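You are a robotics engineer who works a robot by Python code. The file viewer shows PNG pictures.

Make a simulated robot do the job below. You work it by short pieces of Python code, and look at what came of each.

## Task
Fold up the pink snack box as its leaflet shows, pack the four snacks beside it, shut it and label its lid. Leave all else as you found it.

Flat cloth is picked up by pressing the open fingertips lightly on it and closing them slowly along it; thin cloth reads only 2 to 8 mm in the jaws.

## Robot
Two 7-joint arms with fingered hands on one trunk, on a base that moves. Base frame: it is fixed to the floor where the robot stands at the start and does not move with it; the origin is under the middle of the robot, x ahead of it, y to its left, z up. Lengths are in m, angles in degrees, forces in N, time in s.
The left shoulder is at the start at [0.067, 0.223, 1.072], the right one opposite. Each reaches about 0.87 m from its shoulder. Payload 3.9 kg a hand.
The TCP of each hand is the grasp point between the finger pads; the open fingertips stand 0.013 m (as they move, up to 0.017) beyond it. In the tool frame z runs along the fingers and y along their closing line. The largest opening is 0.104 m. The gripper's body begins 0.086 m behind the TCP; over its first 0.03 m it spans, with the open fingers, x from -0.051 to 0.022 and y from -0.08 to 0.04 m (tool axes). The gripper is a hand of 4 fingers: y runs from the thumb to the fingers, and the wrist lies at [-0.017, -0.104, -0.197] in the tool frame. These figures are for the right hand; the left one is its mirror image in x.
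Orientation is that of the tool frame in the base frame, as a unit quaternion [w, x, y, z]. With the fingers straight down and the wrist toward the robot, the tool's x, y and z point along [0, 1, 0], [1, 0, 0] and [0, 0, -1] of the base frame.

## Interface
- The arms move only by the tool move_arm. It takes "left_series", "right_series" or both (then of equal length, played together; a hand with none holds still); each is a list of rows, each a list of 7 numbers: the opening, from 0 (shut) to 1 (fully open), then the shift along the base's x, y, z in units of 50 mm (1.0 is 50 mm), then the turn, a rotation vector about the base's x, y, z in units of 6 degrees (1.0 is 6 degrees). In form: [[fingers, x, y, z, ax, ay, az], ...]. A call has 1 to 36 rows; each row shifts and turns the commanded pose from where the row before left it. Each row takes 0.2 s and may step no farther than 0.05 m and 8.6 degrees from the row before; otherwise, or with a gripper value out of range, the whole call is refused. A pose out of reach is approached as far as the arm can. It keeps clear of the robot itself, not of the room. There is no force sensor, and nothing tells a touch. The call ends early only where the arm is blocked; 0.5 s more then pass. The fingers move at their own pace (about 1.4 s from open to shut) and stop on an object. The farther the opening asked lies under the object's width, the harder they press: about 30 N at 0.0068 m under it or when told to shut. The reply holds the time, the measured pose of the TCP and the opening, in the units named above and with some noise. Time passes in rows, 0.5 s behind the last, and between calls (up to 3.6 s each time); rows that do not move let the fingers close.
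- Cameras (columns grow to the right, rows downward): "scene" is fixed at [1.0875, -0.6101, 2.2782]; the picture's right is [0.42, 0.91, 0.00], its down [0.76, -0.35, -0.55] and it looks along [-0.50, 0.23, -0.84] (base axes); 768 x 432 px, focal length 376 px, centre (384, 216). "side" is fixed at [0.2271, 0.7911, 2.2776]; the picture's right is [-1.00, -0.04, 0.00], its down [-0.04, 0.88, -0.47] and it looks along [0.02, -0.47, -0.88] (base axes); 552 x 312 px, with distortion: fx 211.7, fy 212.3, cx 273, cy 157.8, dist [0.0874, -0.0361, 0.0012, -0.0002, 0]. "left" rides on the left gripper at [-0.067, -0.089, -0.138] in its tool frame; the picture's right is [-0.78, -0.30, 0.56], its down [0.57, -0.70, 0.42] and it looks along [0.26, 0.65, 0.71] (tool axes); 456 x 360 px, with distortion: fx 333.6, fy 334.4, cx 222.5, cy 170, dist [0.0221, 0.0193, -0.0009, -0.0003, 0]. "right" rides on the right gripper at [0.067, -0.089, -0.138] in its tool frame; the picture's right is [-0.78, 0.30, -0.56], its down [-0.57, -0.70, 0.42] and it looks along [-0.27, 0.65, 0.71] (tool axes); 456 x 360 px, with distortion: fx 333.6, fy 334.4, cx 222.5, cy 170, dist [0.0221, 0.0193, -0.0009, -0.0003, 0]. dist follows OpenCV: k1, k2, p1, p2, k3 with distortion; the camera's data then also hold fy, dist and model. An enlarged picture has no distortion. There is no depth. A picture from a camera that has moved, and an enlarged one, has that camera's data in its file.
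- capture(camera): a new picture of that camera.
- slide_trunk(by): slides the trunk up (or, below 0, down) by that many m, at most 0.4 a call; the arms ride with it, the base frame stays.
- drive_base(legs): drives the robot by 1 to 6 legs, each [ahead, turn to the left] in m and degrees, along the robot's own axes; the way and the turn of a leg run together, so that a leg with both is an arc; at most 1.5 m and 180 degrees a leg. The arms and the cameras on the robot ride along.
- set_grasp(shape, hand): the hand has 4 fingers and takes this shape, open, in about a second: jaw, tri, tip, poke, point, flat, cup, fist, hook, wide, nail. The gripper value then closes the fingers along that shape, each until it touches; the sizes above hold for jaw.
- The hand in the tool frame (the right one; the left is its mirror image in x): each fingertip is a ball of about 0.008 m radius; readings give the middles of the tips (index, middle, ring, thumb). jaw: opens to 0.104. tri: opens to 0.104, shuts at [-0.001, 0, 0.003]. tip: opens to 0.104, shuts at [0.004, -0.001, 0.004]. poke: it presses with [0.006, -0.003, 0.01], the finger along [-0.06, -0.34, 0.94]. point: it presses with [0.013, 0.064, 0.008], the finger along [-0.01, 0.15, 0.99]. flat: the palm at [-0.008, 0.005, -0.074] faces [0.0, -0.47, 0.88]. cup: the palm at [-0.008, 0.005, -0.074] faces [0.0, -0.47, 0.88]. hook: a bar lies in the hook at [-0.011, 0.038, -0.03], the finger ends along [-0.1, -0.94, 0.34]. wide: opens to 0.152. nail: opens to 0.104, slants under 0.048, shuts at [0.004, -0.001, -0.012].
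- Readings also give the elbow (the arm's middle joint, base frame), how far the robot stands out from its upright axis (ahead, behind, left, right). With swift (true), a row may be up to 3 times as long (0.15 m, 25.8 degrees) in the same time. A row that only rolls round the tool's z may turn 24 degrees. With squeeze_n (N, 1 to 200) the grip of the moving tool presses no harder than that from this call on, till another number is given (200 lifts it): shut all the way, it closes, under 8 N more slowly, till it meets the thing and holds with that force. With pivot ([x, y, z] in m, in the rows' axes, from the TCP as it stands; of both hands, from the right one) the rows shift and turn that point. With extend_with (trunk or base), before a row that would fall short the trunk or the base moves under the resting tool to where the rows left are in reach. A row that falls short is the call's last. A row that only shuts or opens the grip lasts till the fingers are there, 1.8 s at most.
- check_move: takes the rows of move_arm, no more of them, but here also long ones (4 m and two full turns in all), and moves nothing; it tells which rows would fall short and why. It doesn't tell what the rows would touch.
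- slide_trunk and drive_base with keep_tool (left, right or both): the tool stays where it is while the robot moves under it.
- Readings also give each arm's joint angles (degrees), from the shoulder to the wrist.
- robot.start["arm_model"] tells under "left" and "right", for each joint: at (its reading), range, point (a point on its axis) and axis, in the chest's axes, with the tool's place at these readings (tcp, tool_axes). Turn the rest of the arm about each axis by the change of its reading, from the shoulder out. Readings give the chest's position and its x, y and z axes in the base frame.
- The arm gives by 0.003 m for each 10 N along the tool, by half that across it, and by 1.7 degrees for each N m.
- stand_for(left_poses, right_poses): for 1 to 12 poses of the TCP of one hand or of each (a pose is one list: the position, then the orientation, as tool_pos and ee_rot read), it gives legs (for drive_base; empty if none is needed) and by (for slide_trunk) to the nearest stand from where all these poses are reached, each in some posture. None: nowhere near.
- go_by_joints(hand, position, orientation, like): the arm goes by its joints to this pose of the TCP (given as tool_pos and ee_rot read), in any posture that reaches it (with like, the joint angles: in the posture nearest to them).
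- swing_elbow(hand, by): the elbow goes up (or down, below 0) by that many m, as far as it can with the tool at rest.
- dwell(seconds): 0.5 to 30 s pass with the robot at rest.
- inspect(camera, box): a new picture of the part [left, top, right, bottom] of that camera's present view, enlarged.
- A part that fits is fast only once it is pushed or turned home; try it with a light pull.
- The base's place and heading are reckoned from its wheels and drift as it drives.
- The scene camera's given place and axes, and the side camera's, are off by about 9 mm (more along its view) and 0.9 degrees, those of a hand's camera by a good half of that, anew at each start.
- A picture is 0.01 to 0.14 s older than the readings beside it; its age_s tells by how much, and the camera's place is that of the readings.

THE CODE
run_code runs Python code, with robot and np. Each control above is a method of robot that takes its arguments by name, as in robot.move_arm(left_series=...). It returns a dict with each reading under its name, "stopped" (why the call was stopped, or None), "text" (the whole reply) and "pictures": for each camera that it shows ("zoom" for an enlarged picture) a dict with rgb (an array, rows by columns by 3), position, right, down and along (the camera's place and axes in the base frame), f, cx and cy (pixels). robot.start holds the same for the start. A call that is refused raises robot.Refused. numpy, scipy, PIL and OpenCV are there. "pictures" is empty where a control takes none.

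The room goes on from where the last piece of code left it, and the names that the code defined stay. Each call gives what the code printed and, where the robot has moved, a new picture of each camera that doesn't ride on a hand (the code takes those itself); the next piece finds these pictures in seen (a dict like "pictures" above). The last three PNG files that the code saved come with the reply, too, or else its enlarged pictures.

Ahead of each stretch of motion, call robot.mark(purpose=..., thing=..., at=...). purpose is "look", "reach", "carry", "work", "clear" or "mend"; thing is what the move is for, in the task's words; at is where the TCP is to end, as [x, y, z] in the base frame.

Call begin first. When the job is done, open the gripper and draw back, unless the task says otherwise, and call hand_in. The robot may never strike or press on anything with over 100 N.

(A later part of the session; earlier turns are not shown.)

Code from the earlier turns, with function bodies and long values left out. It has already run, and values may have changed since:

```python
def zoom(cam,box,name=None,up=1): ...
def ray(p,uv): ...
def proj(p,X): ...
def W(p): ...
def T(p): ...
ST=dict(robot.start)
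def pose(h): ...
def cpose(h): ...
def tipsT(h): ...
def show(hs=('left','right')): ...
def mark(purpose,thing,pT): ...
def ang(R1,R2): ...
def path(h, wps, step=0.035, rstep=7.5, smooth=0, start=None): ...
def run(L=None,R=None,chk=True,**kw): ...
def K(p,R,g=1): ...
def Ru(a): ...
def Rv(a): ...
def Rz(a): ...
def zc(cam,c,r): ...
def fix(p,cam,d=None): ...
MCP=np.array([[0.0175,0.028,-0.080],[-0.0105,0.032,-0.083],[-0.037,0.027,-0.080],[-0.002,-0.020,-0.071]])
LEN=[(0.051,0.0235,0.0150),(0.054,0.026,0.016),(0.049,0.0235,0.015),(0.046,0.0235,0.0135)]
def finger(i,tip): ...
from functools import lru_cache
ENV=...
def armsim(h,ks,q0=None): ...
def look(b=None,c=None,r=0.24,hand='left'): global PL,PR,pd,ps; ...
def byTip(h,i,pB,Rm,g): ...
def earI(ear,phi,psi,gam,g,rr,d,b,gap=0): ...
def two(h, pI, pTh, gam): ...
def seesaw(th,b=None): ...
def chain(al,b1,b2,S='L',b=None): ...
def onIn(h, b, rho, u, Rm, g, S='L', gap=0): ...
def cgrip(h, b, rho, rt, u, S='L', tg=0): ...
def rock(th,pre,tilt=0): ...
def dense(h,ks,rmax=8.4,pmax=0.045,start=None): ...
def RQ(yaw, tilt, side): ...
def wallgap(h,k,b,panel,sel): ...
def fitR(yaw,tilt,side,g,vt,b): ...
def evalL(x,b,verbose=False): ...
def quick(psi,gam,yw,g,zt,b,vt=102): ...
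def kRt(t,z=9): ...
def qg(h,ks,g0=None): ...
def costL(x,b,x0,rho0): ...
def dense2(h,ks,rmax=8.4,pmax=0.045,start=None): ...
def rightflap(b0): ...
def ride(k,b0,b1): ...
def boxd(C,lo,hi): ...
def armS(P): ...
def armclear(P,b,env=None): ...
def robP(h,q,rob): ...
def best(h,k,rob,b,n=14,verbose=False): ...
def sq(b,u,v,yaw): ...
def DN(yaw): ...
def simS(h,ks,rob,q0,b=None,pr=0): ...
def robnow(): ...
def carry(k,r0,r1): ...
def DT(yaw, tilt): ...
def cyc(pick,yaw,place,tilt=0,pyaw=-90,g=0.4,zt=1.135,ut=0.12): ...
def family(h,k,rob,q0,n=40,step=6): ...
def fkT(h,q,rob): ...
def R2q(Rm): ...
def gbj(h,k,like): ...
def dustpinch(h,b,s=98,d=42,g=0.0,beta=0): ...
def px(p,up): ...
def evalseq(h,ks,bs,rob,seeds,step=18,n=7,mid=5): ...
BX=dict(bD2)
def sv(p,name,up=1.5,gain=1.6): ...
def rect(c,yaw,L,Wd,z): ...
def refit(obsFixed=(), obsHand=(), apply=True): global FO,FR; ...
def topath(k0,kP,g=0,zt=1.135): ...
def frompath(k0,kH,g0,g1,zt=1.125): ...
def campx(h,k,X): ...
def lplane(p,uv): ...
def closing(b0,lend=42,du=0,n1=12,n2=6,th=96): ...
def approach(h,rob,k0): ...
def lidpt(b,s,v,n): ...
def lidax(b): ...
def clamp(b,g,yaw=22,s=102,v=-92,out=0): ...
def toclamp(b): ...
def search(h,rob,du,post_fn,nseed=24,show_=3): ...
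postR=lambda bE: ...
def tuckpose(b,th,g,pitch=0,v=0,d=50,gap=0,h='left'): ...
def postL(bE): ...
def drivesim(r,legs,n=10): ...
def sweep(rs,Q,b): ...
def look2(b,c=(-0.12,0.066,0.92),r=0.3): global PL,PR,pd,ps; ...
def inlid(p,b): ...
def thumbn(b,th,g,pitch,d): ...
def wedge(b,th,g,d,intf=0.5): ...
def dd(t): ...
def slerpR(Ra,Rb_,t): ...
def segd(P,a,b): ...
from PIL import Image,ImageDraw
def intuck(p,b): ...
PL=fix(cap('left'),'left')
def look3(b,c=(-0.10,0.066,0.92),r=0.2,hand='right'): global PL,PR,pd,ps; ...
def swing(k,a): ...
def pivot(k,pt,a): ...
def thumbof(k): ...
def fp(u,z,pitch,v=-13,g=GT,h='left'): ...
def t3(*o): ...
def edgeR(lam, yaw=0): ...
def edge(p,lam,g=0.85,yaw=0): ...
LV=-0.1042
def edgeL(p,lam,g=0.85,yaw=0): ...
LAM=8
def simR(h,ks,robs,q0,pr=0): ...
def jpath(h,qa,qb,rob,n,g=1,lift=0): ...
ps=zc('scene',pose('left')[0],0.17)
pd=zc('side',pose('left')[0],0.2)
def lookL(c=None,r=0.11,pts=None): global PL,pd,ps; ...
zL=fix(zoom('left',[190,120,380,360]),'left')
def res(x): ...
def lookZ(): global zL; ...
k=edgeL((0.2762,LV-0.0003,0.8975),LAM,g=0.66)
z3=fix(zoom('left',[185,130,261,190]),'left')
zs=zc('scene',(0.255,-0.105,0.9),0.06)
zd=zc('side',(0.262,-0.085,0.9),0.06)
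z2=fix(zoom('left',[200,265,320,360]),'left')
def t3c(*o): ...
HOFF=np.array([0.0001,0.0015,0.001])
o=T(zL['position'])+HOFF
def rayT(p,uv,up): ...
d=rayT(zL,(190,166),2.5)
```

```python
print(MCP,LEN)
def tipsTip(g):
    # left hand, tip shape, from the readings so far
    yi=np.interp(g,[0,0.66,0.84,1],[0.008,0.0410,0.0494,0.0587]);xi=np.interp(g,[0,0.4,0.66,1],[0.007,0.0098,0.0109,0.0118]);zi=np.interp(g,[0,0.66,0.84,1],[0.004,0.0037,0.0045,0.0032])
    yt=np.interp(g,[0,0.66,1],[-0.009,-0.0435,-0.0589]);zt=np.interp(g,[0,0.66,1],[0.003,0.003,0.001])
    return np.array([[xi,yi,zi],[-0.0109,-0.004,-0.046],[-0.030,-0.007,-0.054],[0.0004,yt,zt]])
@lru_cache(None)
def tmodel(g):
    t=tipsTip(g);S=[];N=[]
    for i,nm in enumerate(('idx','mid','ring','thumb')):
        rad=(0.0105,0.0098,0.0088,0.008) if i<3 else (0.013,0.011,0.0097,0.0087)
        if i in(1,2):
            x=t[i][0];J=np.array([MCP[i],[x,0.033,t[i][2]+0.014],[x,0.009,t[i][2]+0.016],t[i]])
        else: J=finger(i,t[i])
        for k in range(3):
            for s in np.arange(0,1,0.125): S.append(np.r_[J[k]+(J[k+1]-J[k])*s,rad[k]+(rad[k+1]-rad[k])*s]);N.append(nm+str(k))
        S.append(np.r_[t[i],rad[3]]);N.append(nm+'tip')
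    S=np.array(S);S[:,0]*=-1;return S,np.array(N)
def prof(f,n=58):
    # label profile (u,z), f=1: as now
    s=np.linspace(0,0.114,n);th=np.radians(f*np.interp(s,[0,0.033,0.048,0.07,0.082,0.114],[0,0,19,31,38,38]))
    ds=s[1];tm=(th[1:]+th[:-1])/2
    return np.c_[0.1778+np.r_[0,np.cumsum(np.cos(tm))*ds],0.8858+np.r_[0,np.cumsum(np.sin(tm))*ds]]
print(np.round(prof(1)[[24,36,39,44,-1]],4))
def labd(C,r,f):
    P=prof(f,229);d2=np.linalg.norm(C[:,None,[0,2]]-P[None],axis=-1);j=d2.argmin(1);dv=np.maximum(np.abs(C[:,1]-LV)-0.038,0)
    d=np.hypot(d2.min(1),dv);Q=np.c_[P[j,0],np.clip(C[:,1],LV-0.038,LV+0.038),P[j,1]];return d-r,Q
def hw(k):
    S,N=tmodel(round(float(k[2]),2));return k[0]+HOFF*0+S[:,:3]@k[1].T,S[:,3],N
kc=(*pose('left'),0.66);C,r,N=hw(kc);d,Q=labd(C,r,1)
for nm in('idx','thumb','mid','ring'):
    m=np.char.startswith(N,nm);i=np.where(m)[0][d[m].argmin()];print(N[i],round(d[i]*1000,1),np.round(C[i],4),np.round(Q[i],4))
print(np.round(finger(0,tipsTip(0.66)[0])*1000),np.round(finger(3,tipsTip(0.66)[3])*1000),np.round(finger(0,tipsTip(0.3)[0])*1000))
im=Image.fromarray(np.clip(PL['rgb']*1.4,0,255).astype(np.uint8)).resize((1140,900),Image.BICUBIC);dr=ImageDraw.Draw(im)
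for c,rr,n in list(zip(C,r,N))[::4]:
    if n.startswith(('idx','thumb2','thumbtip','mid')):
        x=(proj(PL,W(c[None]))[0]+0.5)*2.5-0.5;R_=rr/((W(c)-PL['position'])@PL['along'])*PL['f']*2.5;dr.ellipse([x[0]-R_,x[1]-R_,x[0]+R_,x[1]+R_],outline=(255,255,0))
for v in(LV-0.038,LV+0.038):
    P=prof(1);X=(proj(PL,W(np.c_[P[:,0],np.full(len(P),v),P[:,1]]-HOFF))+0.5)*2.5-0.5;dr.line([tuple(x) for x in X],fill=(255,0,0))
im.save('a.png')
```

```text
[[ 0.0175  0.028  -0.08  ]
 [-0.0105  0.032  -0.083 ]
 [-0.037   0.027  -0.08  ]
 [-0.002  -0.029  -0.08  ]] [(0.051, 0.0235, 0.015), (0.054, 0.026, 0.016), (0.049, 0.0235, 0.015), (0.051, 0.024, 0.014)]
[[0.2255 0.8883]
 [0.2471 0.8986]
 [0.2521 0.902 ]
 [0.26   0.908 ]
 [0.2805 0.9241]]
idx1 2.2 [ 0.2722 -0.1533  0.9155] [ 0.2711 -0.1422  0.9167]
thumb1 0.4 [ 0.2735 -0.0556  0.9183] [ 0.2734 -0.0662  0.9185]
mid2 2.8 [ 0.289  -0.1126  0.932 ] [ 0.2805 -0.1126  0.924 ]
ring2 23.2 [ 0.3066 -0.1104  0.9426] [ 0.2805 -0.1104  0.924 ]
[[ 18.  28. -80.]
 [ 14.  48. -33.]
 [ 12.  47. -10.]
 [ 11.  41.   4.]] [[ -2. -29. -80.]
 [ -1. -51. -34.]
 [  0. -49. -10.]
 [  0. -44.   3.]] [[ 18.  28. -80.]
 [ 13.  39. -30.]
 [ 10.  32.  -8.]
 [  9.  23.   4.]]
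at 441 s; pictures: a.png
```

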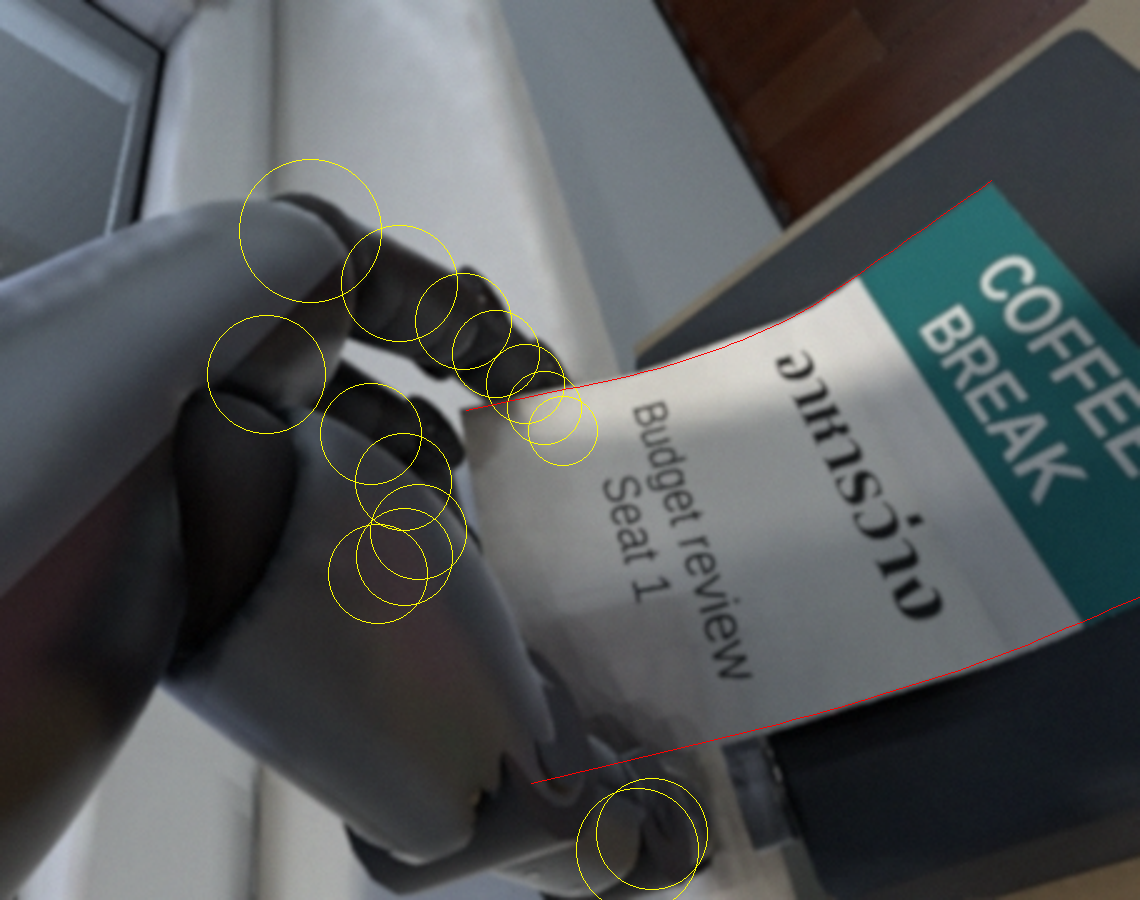

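```python
p,Rm=cpose('left');k=K(p,Rm,0.58)
mark('work','label',k[0])
run([k]*5,None,squeeze_n=5)
show();print(ST['left_fingertips'])
lookZ()
z3=fix(zoom('left',[165,110,279,200]),'left');sv(z3,'c.png',2,2.0)
```

```text
t 442.5 stopped None robot [0.1266, 0.1708, -47.9] chest [0.1276, 0.175, 1.2323]
left tip p [ 0.2813 -0.1047  0.9003] err mm [-0.2 -0.1 -1.5] rot err [-0.1 -0.1  0. ] w 0.0563 q [9.5, 52.8, 52.4, 53.1, 55.5, -83.7, -73.4] elb [-0.09  0.01  1.08]
   tips [[276.2, -140.2, 895.5], [284.6, -100.3, 952.0], [302.4, -94.9, 961.6], [277.0, -68.0, 895.8]]
right tip p [-0.584  -0.5158  0.7826] err mm [ 1.4  0.3 -0.1] rot err [0.1 0.  0.1] w 0.0779 q [19.7, 66.8, -53.9, 97.7, 122.0, -33.7, 36.4] elb [-0.96 -0.35  1.11]
   tips [[-562.0, -551.4, 756.8], [-626.4, -535.1, 790.4], [-644.3, -528.6, 781.5], [-594.2, -480.4, 815.5]]
[[-0.0097, 0.0346, 0.0041], [0.0109, -0.003, -0.0507], [0.0304, -0.0062, -0.0578], [-0.0007, -0.037, 0.0037]]
at 443 s; pictures: scene, side, a.png, b.png, c.png
```

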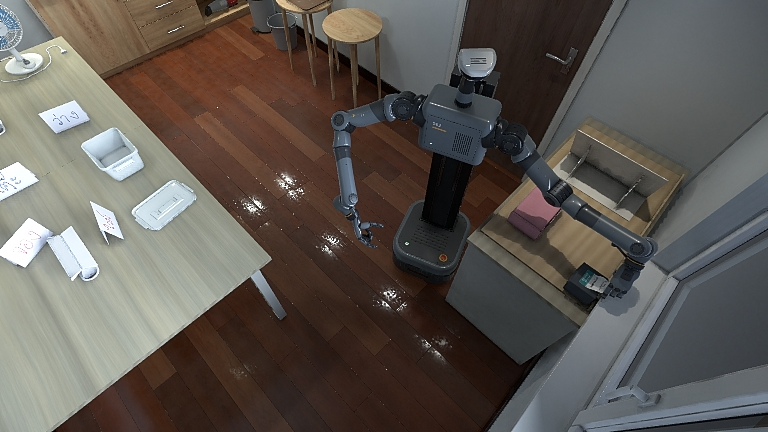

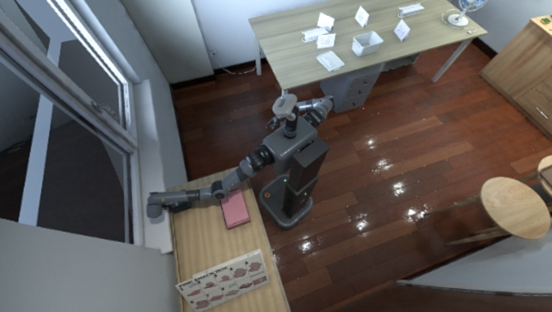

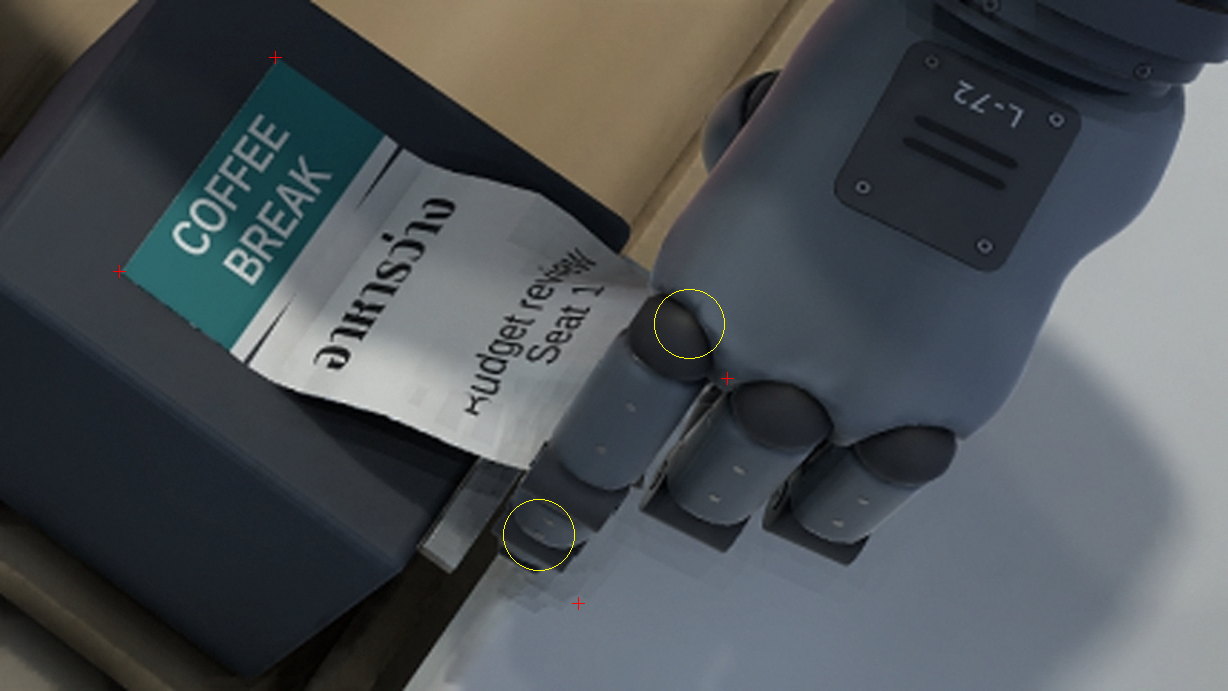

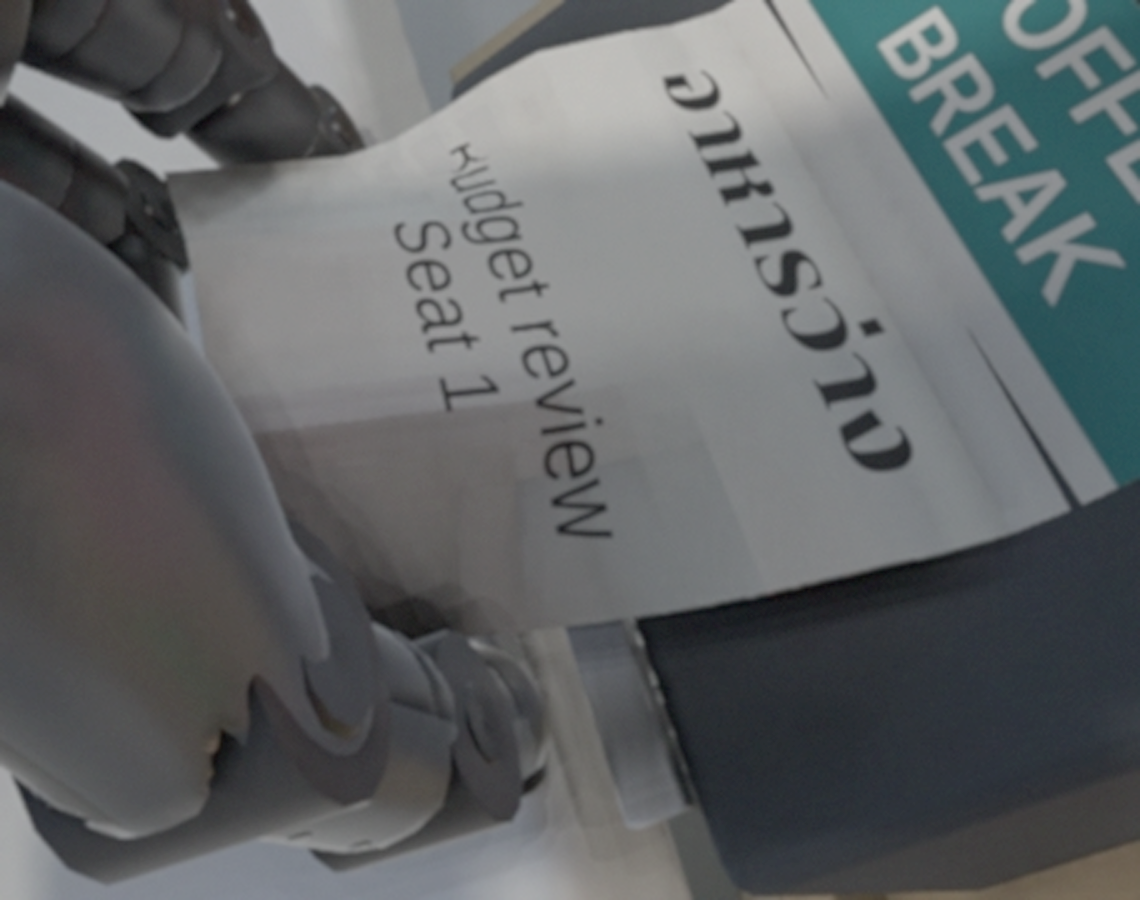

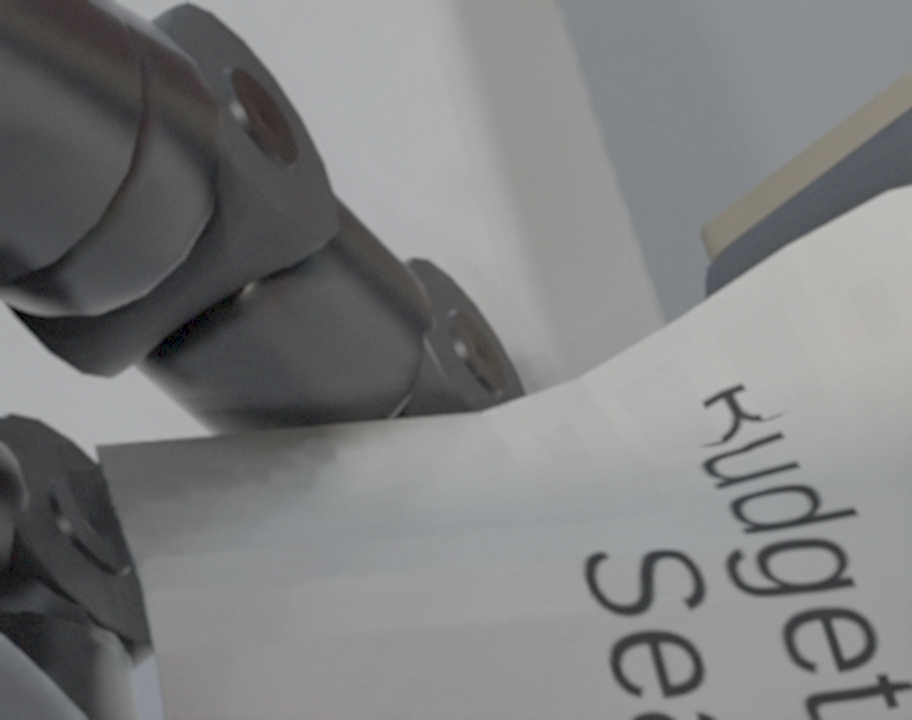

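```python
p,Rm=cpose('left');k=K(p+[-0.013,0,0.021],Rm,0.58)
mark('work','label',k[0])
run(path('left',[k],step=0.006),None)
show();print(ST['left_fingertips'])
lookL(c=(0.245,LV,0.915));zL=fix(zoom('left',[190,120,380,360]),'left');sv(zL,'b.png',2.5,1.6)
```

```text
t 444.0 stopped None robot [0.1266, 0.1708, -47.9] chest [0.1277, 0.1749, 1.2323]
left tip p [ 0.27   -0.1043  0.9211] err mm [ 1.5  0.3 -1.7] rot err [-0.1 -0.1  0. ] w 0.0591 q [6.8, 50.2, 54.4, 62.1, 55.1, -87.4, -69.1] elb [-0.1   0.01  1.06]
   tips [[264.9, -139.8, 916.3], [273.7, -99.6, 969.5], [291.0, -92.9, 980.6], [266.2, -66.6, 916.9]]
right tip p [-0.584  -0.5158  0.7825] err mm [ 1.4  0.3 -0.2] rot err [0.1 0.  0.1] w 0.0779 q [19.7, 66.8, -53.9, 97.7, 122.0, -33.7, 36.4] elb [-0.96 -0.35  1.11]
   tips [[-562.0, -551.4, 756.7], [-626.4, -535.1, 790.3], [-644.3, -528.6, 781.4], [-594.2, -480.4, 815.4]]
[[-0.0097, 0.0346, 0.0041], [0.0109, -0.0034, -0.0474], [0.0302, -0.0079, -0.056], [-0.0001, -0.038, 0.0035]]
at 444 s; pictures: scene, side, a.png, c.png, b.png
```

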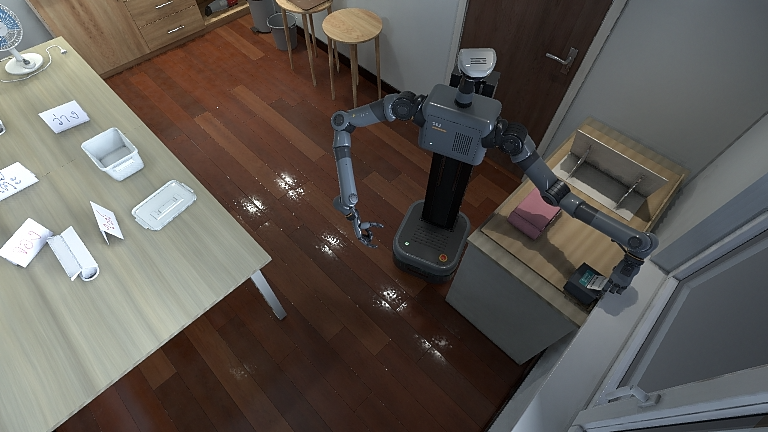

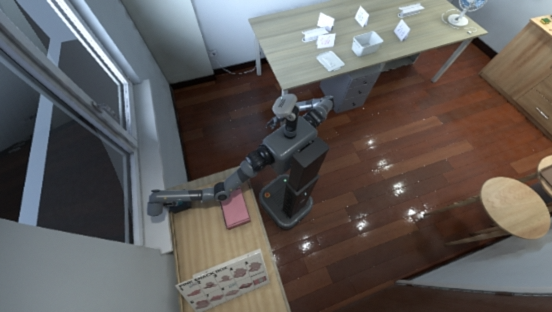

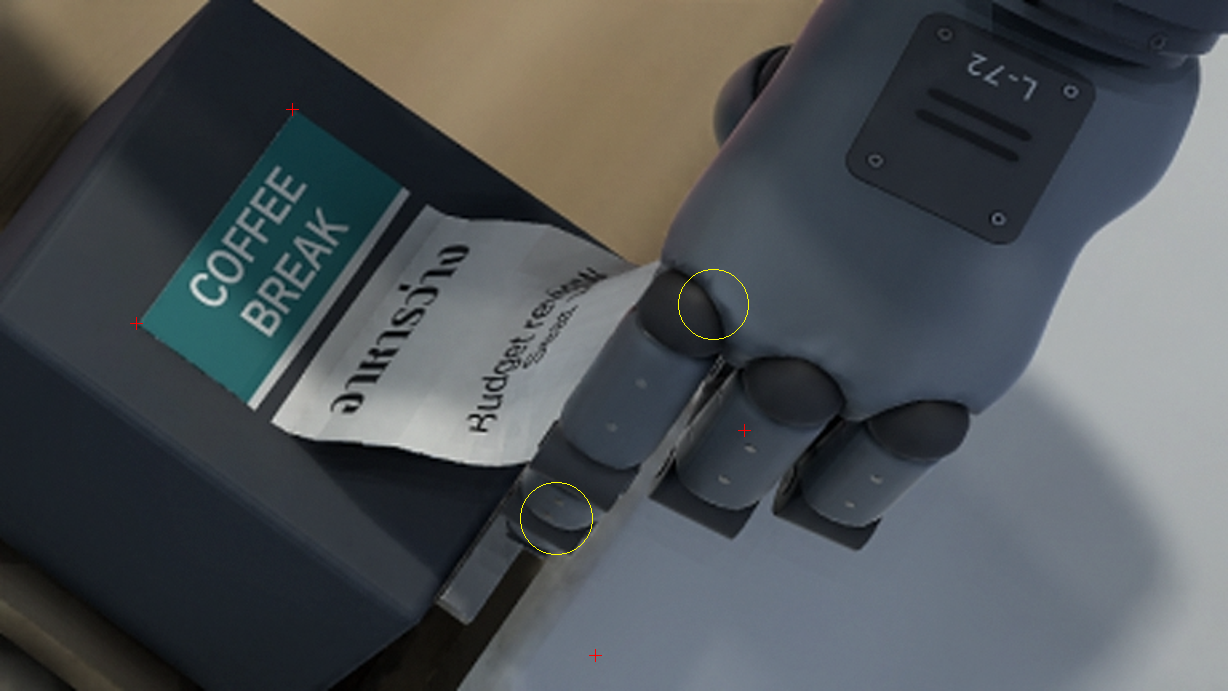

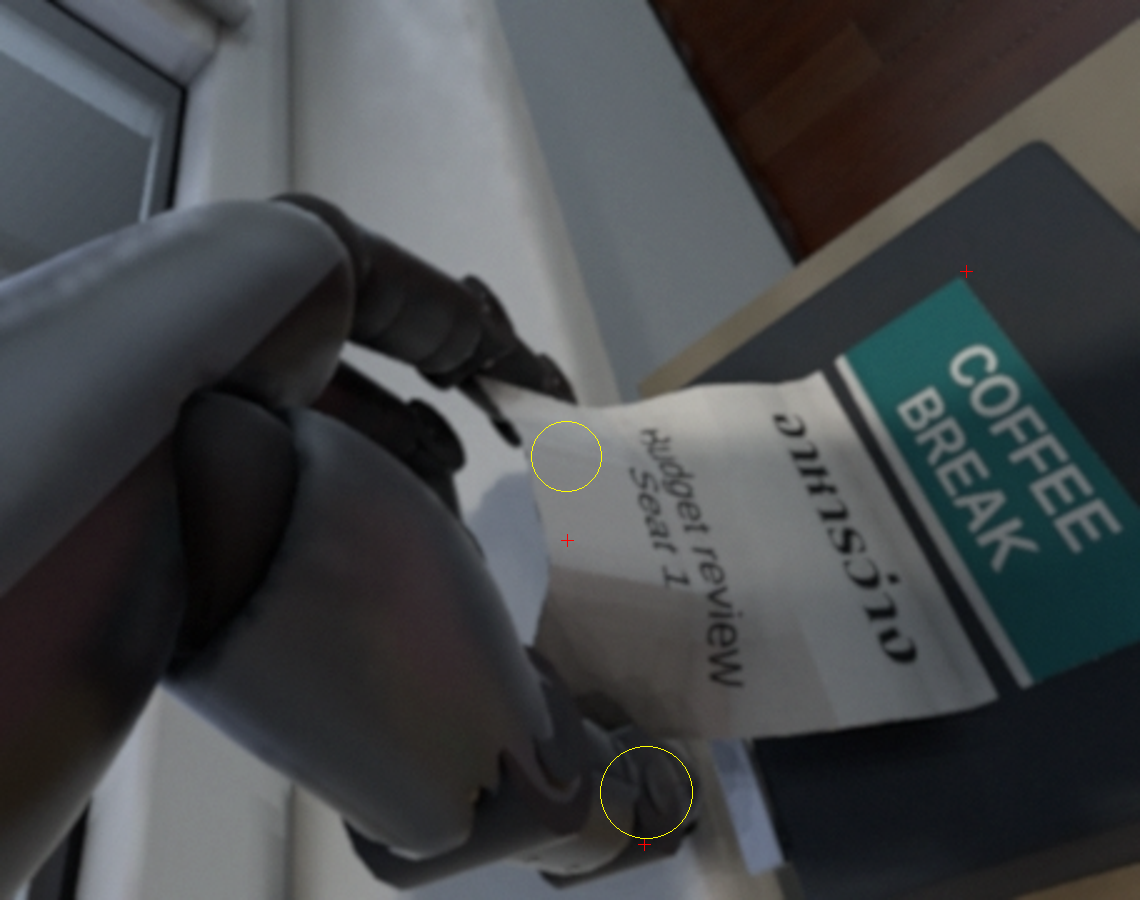

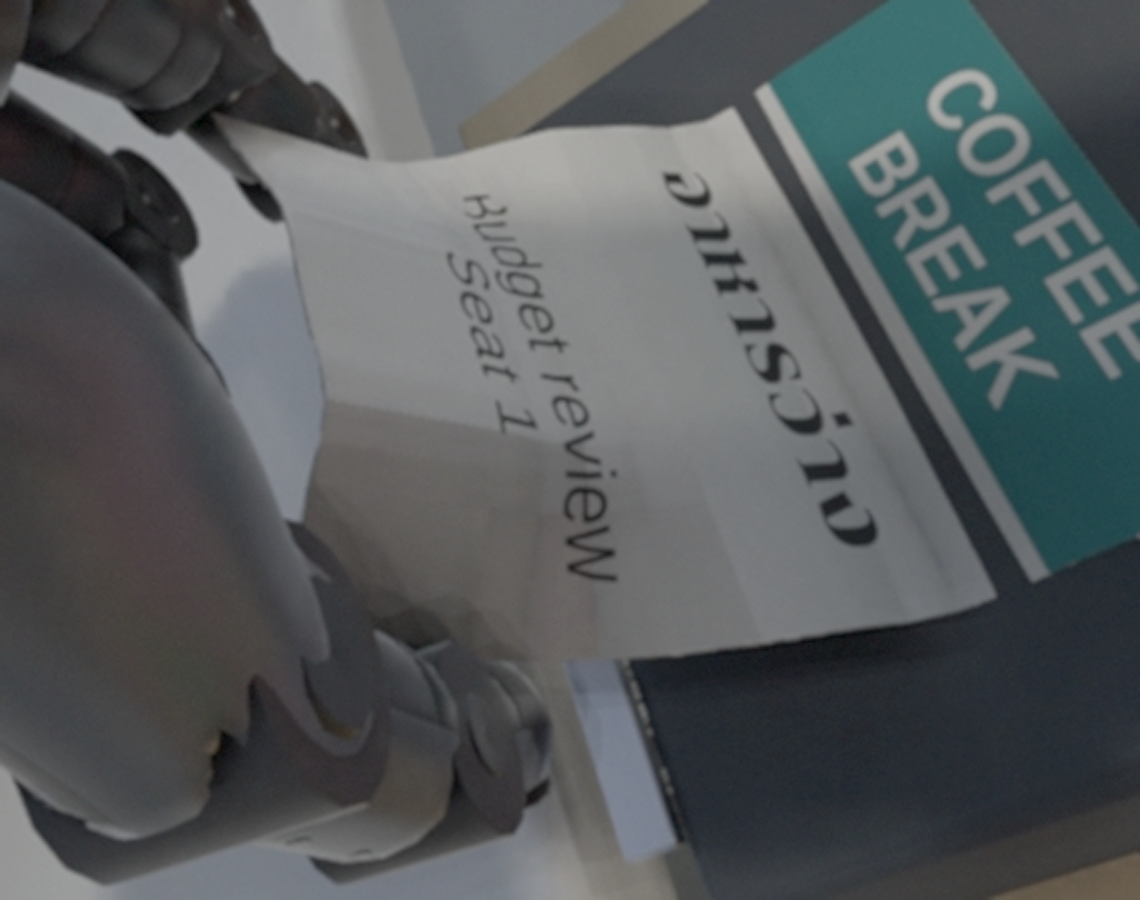

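```python
R0=edgeL((0,0,0),0)[1]
def ip(I,psi,a,lam,g):
    Rm=Rz(psi)@Rv(-lam)@Ru(a)@R0;t=tipsTip(g)[0]*[-1,1,1];return K(np.array(I)-Rm@t,Rm,g)
print(round(ang(ip((0,0,0),0,0,8,0.58)[1],cpose('left')[1]),2))
WP=[(0.2640,-0.1405,0.918,0,0,8,0.58),(0.268,-0.136,0.909,0,8,8,0.68),(0.272,-0.131,0.903,0,16,8,0.76),(0.273,-0.128,0.901,3,24,8,0.76),(0.273,-0.126,0.900,9,29,8,0.72)]
for t in np.linspace(0,1,13)[1:]: WP.append((0.273-0.002*t,-0.126+0.021*t,0.900+0.001*t,9+91*t,29-3*t,8*(1-t),0.72-0.27*t))
KP=[ip(w[:3],*w[3:]) for w in WP]
print(np.round((KP[0][0]-cpose('left')[0])*1000,1))
rob=robnow()
o=simS('left',KP[1:],rob,ST['left_joint angles'],BX,pr=1)
for w,k in zip(WP,KP):
    C,r,N=hw(k);m=np.char.startswith(N,'idx')
    f=next((f for f in np.arange(1.6,0,-0.02) if labd(C[m],r[m],f)[0].min()<0),0);d,Q=labd(C,r,f)
    e={nm:int(1000*d[np.char.startswith(N,nm)].min()) for nm in('thumb','mid','ring')}
    env=min((round(1000*(boxd(C,*ENV[n])-r).min()),n) for n in('sill','printer'))
    print(np.round(w,3),'f %.2f'%f,np.round(prof(f)[-1],3),e,env,np.round(C[N=='thumbtip'][0],3))
```

```text
0.0
[ 1.2  2.  -0.3]
0 [ 0.27 -0.09  0.92] [  7  52  49  62  50 -87 -66] e0.000 m27 104 frame/fore [-0.1   0.02  1.07]
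1 [ 0.28 -0.09  0.92] [  8  53  44  61  46 -88 -63] e0.000 m27 102 frame/fore [-0.09  0.01  1.08]
2 [ 0.27 -0.09  0.92] [  9  54  38  62  40 -89 -56] e0.000 m26 106 frame/fore [-0.09  0.01  1.08]
3 [ 0.27 -0.09  0.93] [ 11  54  34  61  35 -90 -47] e0.000 m24 108 frame/fore [-0.09 -0.    1.09]
4 [ 0.27 -0.09  0.93] [ 11  54  35  61  33 -91 -40] e0.000 m24 109 frame/fore [-0.09 -0.01  1.08]
5 [ 0.26 -0.09  0.92] [ 12  53  35  61  30 -91 -33] e0.000 m23 110 frame/fore [-0.09 -0.01  1.08]
6 [ 0.26 -0.09  0.92] [ 12  52  36  61  28 -92 -26] e0.000 m22 111 frame/fore [-0.09 -0.01  1.08]
7 [ 0.25 -0.09  0.92] [ 13  52  36  61  26 -93 -19] e0.000 m22 112 frame/fore [-0.09 -0.02  1.08]
8 [ 0.25 -0.09  0.92] [ 14  51  37  60  24 -94 -13] e0.000 m21 112 frame/fore [-0.09 -0.02  1.08]
9 [ 0.25 -0.09  0.92] [ 14  50  38  60  22 -94  -6] e0.000 m20 113 frame/fore [-0.09 -0.02  1.08]
10 [ 0.25 -0.09  0.92] [ 15  50  39  60  19 -95   1] e0.000 m19 113 frame/fore [-0.09 -0.03  1.07]
11 [ 0.25 -0.1   0.92] [ 15  49  40  60  17 -96   8] e0.000 m19 114 frame/fore [-0.1  -0.03  1.07]
12 [ 0.24 -0.1   0.92] [ 16  48  41  60  15 -97  15] e0.000 m18 115 frame/fore [-0.1  -0.03  1.07]
13 [ 0.24 -0.1   0.92] [ 17  47  42  60  13 -97  21] e0.000 m17 116 frame/fore [-0.1  -0.04  1.07]
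14 [ 0.24 -0.1   0.92] [ 17  47  43  60  11 -98  28] e0.000 m16 117 frame/fore [-0.1  -0.04  1.07]
15 [ 0.24 -0.1   0.92] [ 18  46  44  60   9 -99  35] e0.000 m16 119 frame/fore [-0.1  -0.04  1.06]
[ 0.264 -0.14   0.918  0.     0.     8.     0.58 ] f 1.60 [0.264 0.942] {'thumb': 0, 'mid': 9, 'ring': 29} (24, 'printer') [ 0.265 -0.064  0.919]
[ 0.268 -0.136  0.909  0.     8.     8.     0.68 ] f 1.60 [0.264 0.942] {'thumb': 9, 'mid': 9, 'ring': 29} (15, 'printer') [ 0.267 -0.05   0.922]
[ 0.272 -0.131  0.903  0.    16.     8.     0.76 ] f 1.60 [0.264 0.942] {'thumb': 15, 'mid': 11, 'ring': 32} (9, 'printer') [ 0.268 -0.041  0.93 ]
[ 0.273 -0.128  0.901  3.    24.     8.     0.76 ] f 1.60 [0.264 0.942] {'thumb': 14, 'mid': 11, 'ring': 32} (8, 'printer') [ 0.263 -0.043  0.94 ]
[ 0.273 -0.126  0.9    9.    29.     8.     0.72 ] f 1.60 [0.264 0.942] {'thumb': 10, 'mid': 10, 'ring': 30} (7, 'printer') [ 0.255 -0.049  0.945]
[ 0.273 -0.124  0.9   16.583 28.75   7.333  0.698] f 1.54 [0.266 0.94 ] {'thumb': 15, 'mid': 7, 'ring': 27} (7, 'printer') [ 0.246 -0.052  0.943]
[ 0.273 -0.122  0.9   24.167 28.5    6.667  0.675] f 1.44 [0.269 0.937] {'thumb': 21, 'mid': 5, 'ring': 24} (7, 'printer') [ 0.238 -0.055  0.942]
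[ 0.272 -0.121  0.9   31.75  28.25   6.     0.652] f 1.38 [0.271 0.936] {'thumb': 26, 'mid': 3, 'ring': 22} (7, 'printer') [ 0.231 -0.06   0.941]
[ 0.272 -0.119  0.9   39.333 28.     5.333  0.63 ] f 1.24 [0.275 0.932] {'thumb': 33, 'mid': 4, 'ring': 20} (7, 'printer') [ 0.225 -0.065  0.939]
[ 0.272 -0.117  0.9   46.917 27.75   4.667  0.607] f 1.12 [0.278 0.928] {'thumb': 38, 'mid': 4, 'ring': 20} (7, 'printer') [ 0.22  -0.07   0.938]
[ 0.272 -0.116  0.9   54.5   27.5    4.     0.585] f 1.06 [0.279 0.926] {'thumb': 39, 'mid': 5, 'ring': 19} (7, 'printer') [ 0.216 -0.077  0.937]
[ 0.272 -0.114  0.901 62.083 27.25   3.333  0.562] f 1.00 [0.281 0.924] {'thumb': 40, 'mid': 5, 'ring': 18} (7, 'printer') [ 0.213 -0.083  0.936]
[ 0.272 -0.112  0.901 69.667 27.     2.667  0.54 ] f 0.96 [0.281 0.923] {'thumb': 39, 'mid': 5, 'ring': 16} (7, 'printer') [ 0.211 -0.089  0.934]
[ 0.272 -0.11   0.901 77.25  26.75   2.     0.518] f 0.92 [0.282 0.921] {'thumb': 38, 'mid': 5, 'ring': 15} (7, 'printer') [ 0.21  -0.096  0.933]
[ 0.271 -0.108  0.901 84.833 26.5    1.333  0.495] f 0.92 [0.282 0.921] {'thumb': 37, 'mid': 4, 'ring': 13} (7, 'printer') [ 0.211 -0.102  0.932]
[ 0.271 -0.107  0.901 92.417 26.25   0.667  0.472] f 0.92 [0.282 0.921] {'thumb': 35, 'mid': 2, 'ring': 11} (7, 'printer') [ 0.212 -0.107  0.931]
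[  0.271  -0.105   0.901 100.     26.      0.      0.45 ] f 0.92 [0.282 0.921] {'thumb': 34, 'mid': 2, 'ring': 10} (7, 'printer') [ 0.214 -0.112  0.93 ]
at 444 s; pictures: none, as the robot has not moved
```

```python
WP1=[(0.268,-0.139,0.910,0,7.5,8,0.66),(0.271,-0.136,0.904,0,15,8,0.74),(0.272,-0.132,0.902,2,22.5,8,0.74),(0.272,-0.128,0.901,7,28,8,0.70)]
KP=[ip(w[:3],*w[3:]) for w in WP1]
mark('mend','label',KP[-1][0])
run(dense2('left',KP),None,squeeze_n=200)
show();print(ST['left_fingertips'])
def lookW(c=(0.25,LV,0.91)):
    global zL
    lookL(c=c);zL=fix(zoom('left',[170,130,398,310]),'left');sv(zL,'c.png',2.5,1.6)
lookW()
```

```text
t 445.4 stopped None robot [0.1266, 0.1708, -47.9] chest [0.1275, 0.1752, 1.2323]
left tip p [ 0.271  -0.0914  0.9248] err mm [ 0.8 -0.4 -0.8] rot err [-0.2 -0.2 -0. ] w 0.0751 q [10.1, 54.3, 34.7, 61.6, 36.2, -89.4, -49.8] elb [-0.09 -0.    1.09]
   tips [[272.7, -127.6, 899.6], [276.1, -107.9, 968.6], [294.4, -104.9, 981.2], [257.6, -51.5, 942.0]]
right tip p [-0.5841 -0.5156  0.7827] err mm [1.3 0.6 0. ] rot err [0. 0. 0.] w 0.0779 q [19.7, 66.8, -53.9, 97.7, 122.0, -33.7, 36.4] elb [-0.96 -0.35  1.11]
   tips [[-562.2, -551.2, 757.0], [-626.6, -534.7, 790.5], [-644.4, -528.2, 781.6], [-594.3, -480.0, 815.5]]
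[[-0.0111, 0.0424, 0.0049], [0.0098, -0.0039, -0.0459], [0.0304, -0.0068, -0.0542], [-0.0007, -0.0454, 0.0031]]
at 445 s; pictures: scene, side, a.png, b.png, c.png
```

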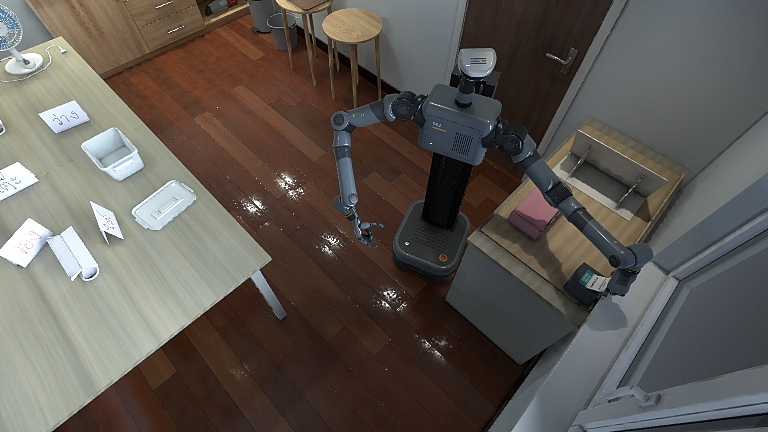

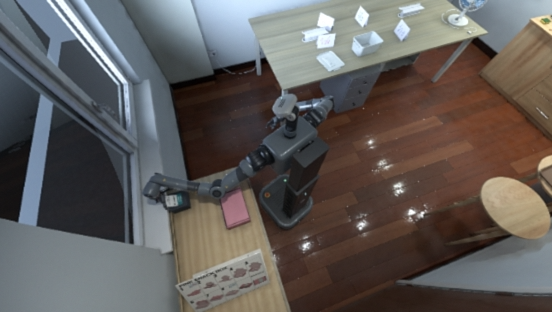

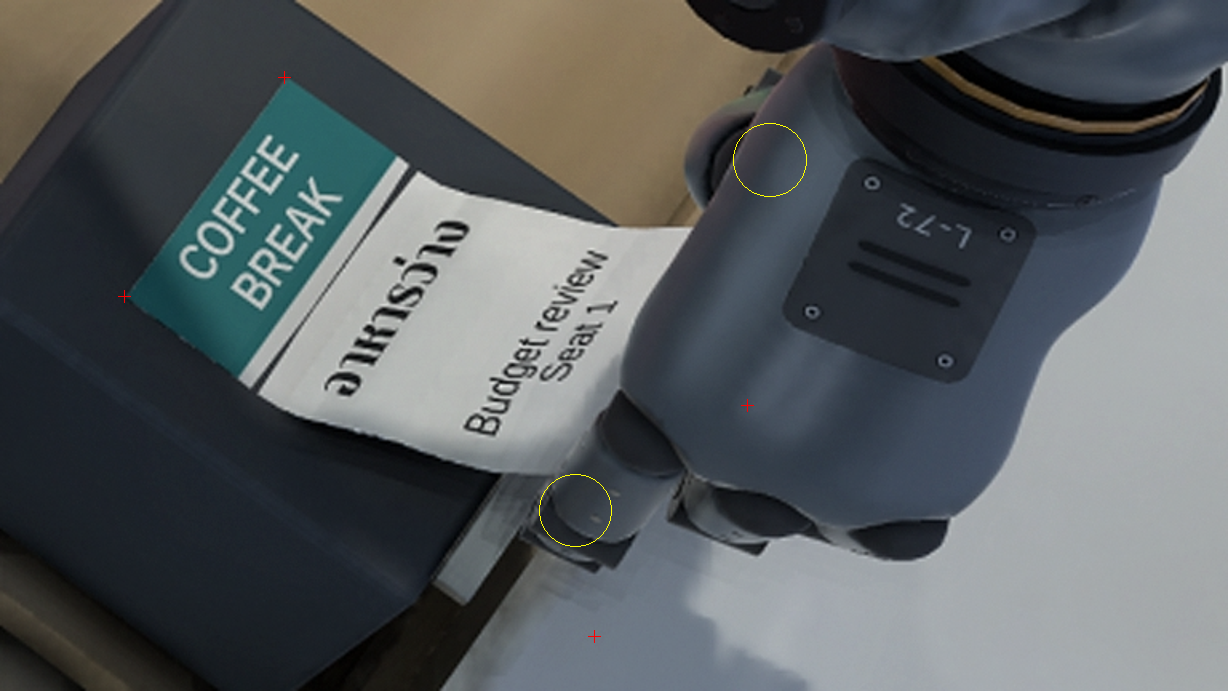

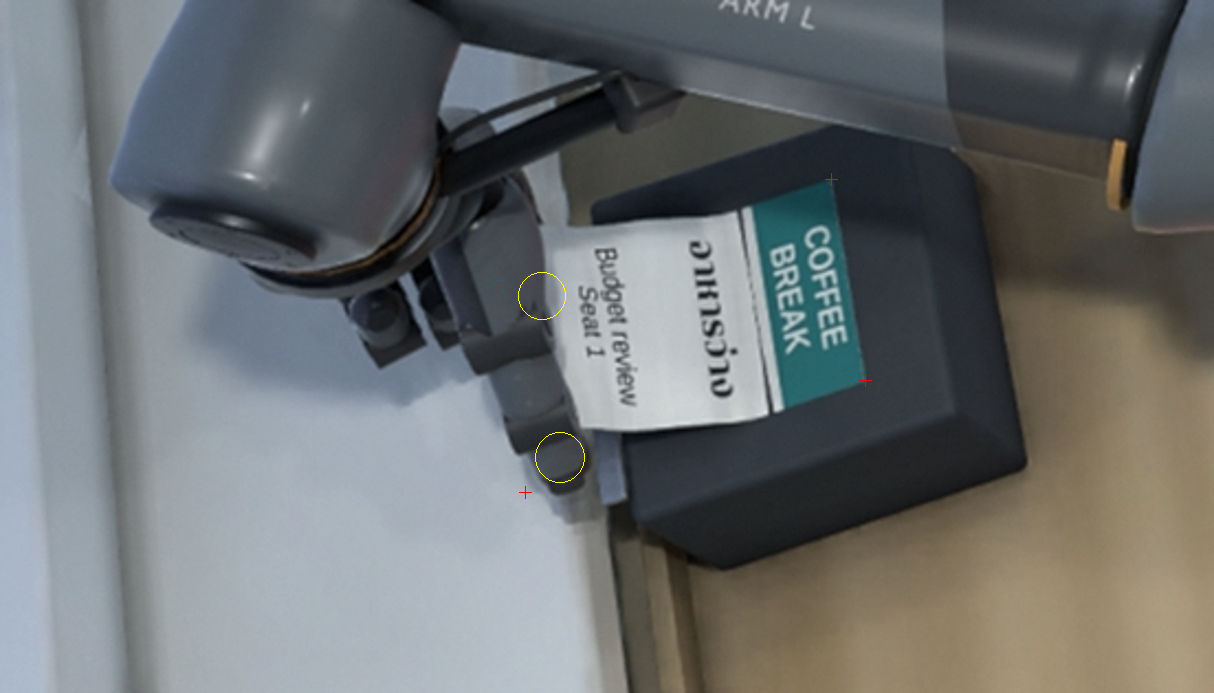

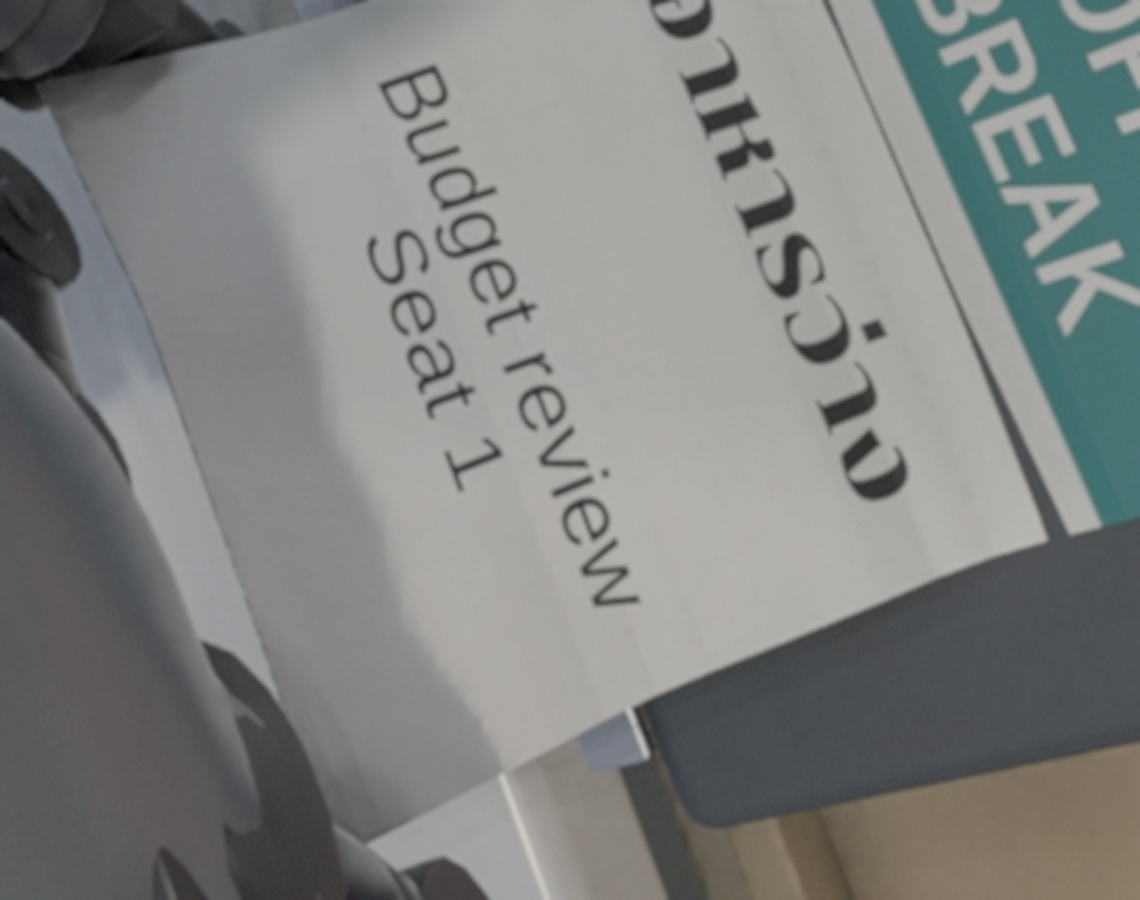

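```python
print('B top',t3c((ps,(465,429),1.6),(zL,(436,66),2.5),(pd,(616,248),2.2)))
print('w top',t3c((ps,(592,251),1.6),(zL,(638,603),2.5),(pd,(637,406),2.2)))
print('1 foot',t3c((ps,(618,305),1.6),(zL,(464,491),2.5),(pd,(587,359),2.2)))
print('L edge at end?',t3c((zL,(367,841),2.5),(pd,(581,428),2.2)))
o=T(zL['position'])+HOFF
for uv in((40,84),(367,841),(165,380)):
    d=rayT(zL,uv,2.5);print(uv,[np.round(o+d*(z-o[2])/d[2],3) for z in(0.915,0.925,0.935)])
sv(PL,'a.png',2.5,1.5)
zd=zc('side',(0.265,-0.07,0.925),0.05);sv(zd,'b.png',2.2,1.5)
```

```text
B top (array([ 0.245 , -0.1323,  0.9072]), [0.0003, 0.0013, 0.001])
w top (array([ 0.2449, -0.0739,  0.9092]), [0.0005, 0.0015, 0.0013])
1 foot (array([ 0.2535, -0.0906,  0.9207]), [0.0006, 0.001, 0.0005])
L edge at end? (array([ 0.2573, -0.0633,  0.9411]), [0.0071, 0.0071])
(40, 84) [array([ 0.29 , -0.149,  0.915]), array([ 0.282, -0.146,  0.925]), array([ 0.275, -0.142,  0.935])]
(367, 841) [array([ 0.283, -0.058,  0.915]), array([ 0.276, -0.061,  0.925]), array([ 0.269, -0.063,  0.935])]
(165, 380) [array([ 0.287, -0.112,  0.915]), array([ 0.28 , -0.111,  0.925]), array([ 0.273, -0.11 ,  0.935])]
at 445 s; pictures: a.png, b.png
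```

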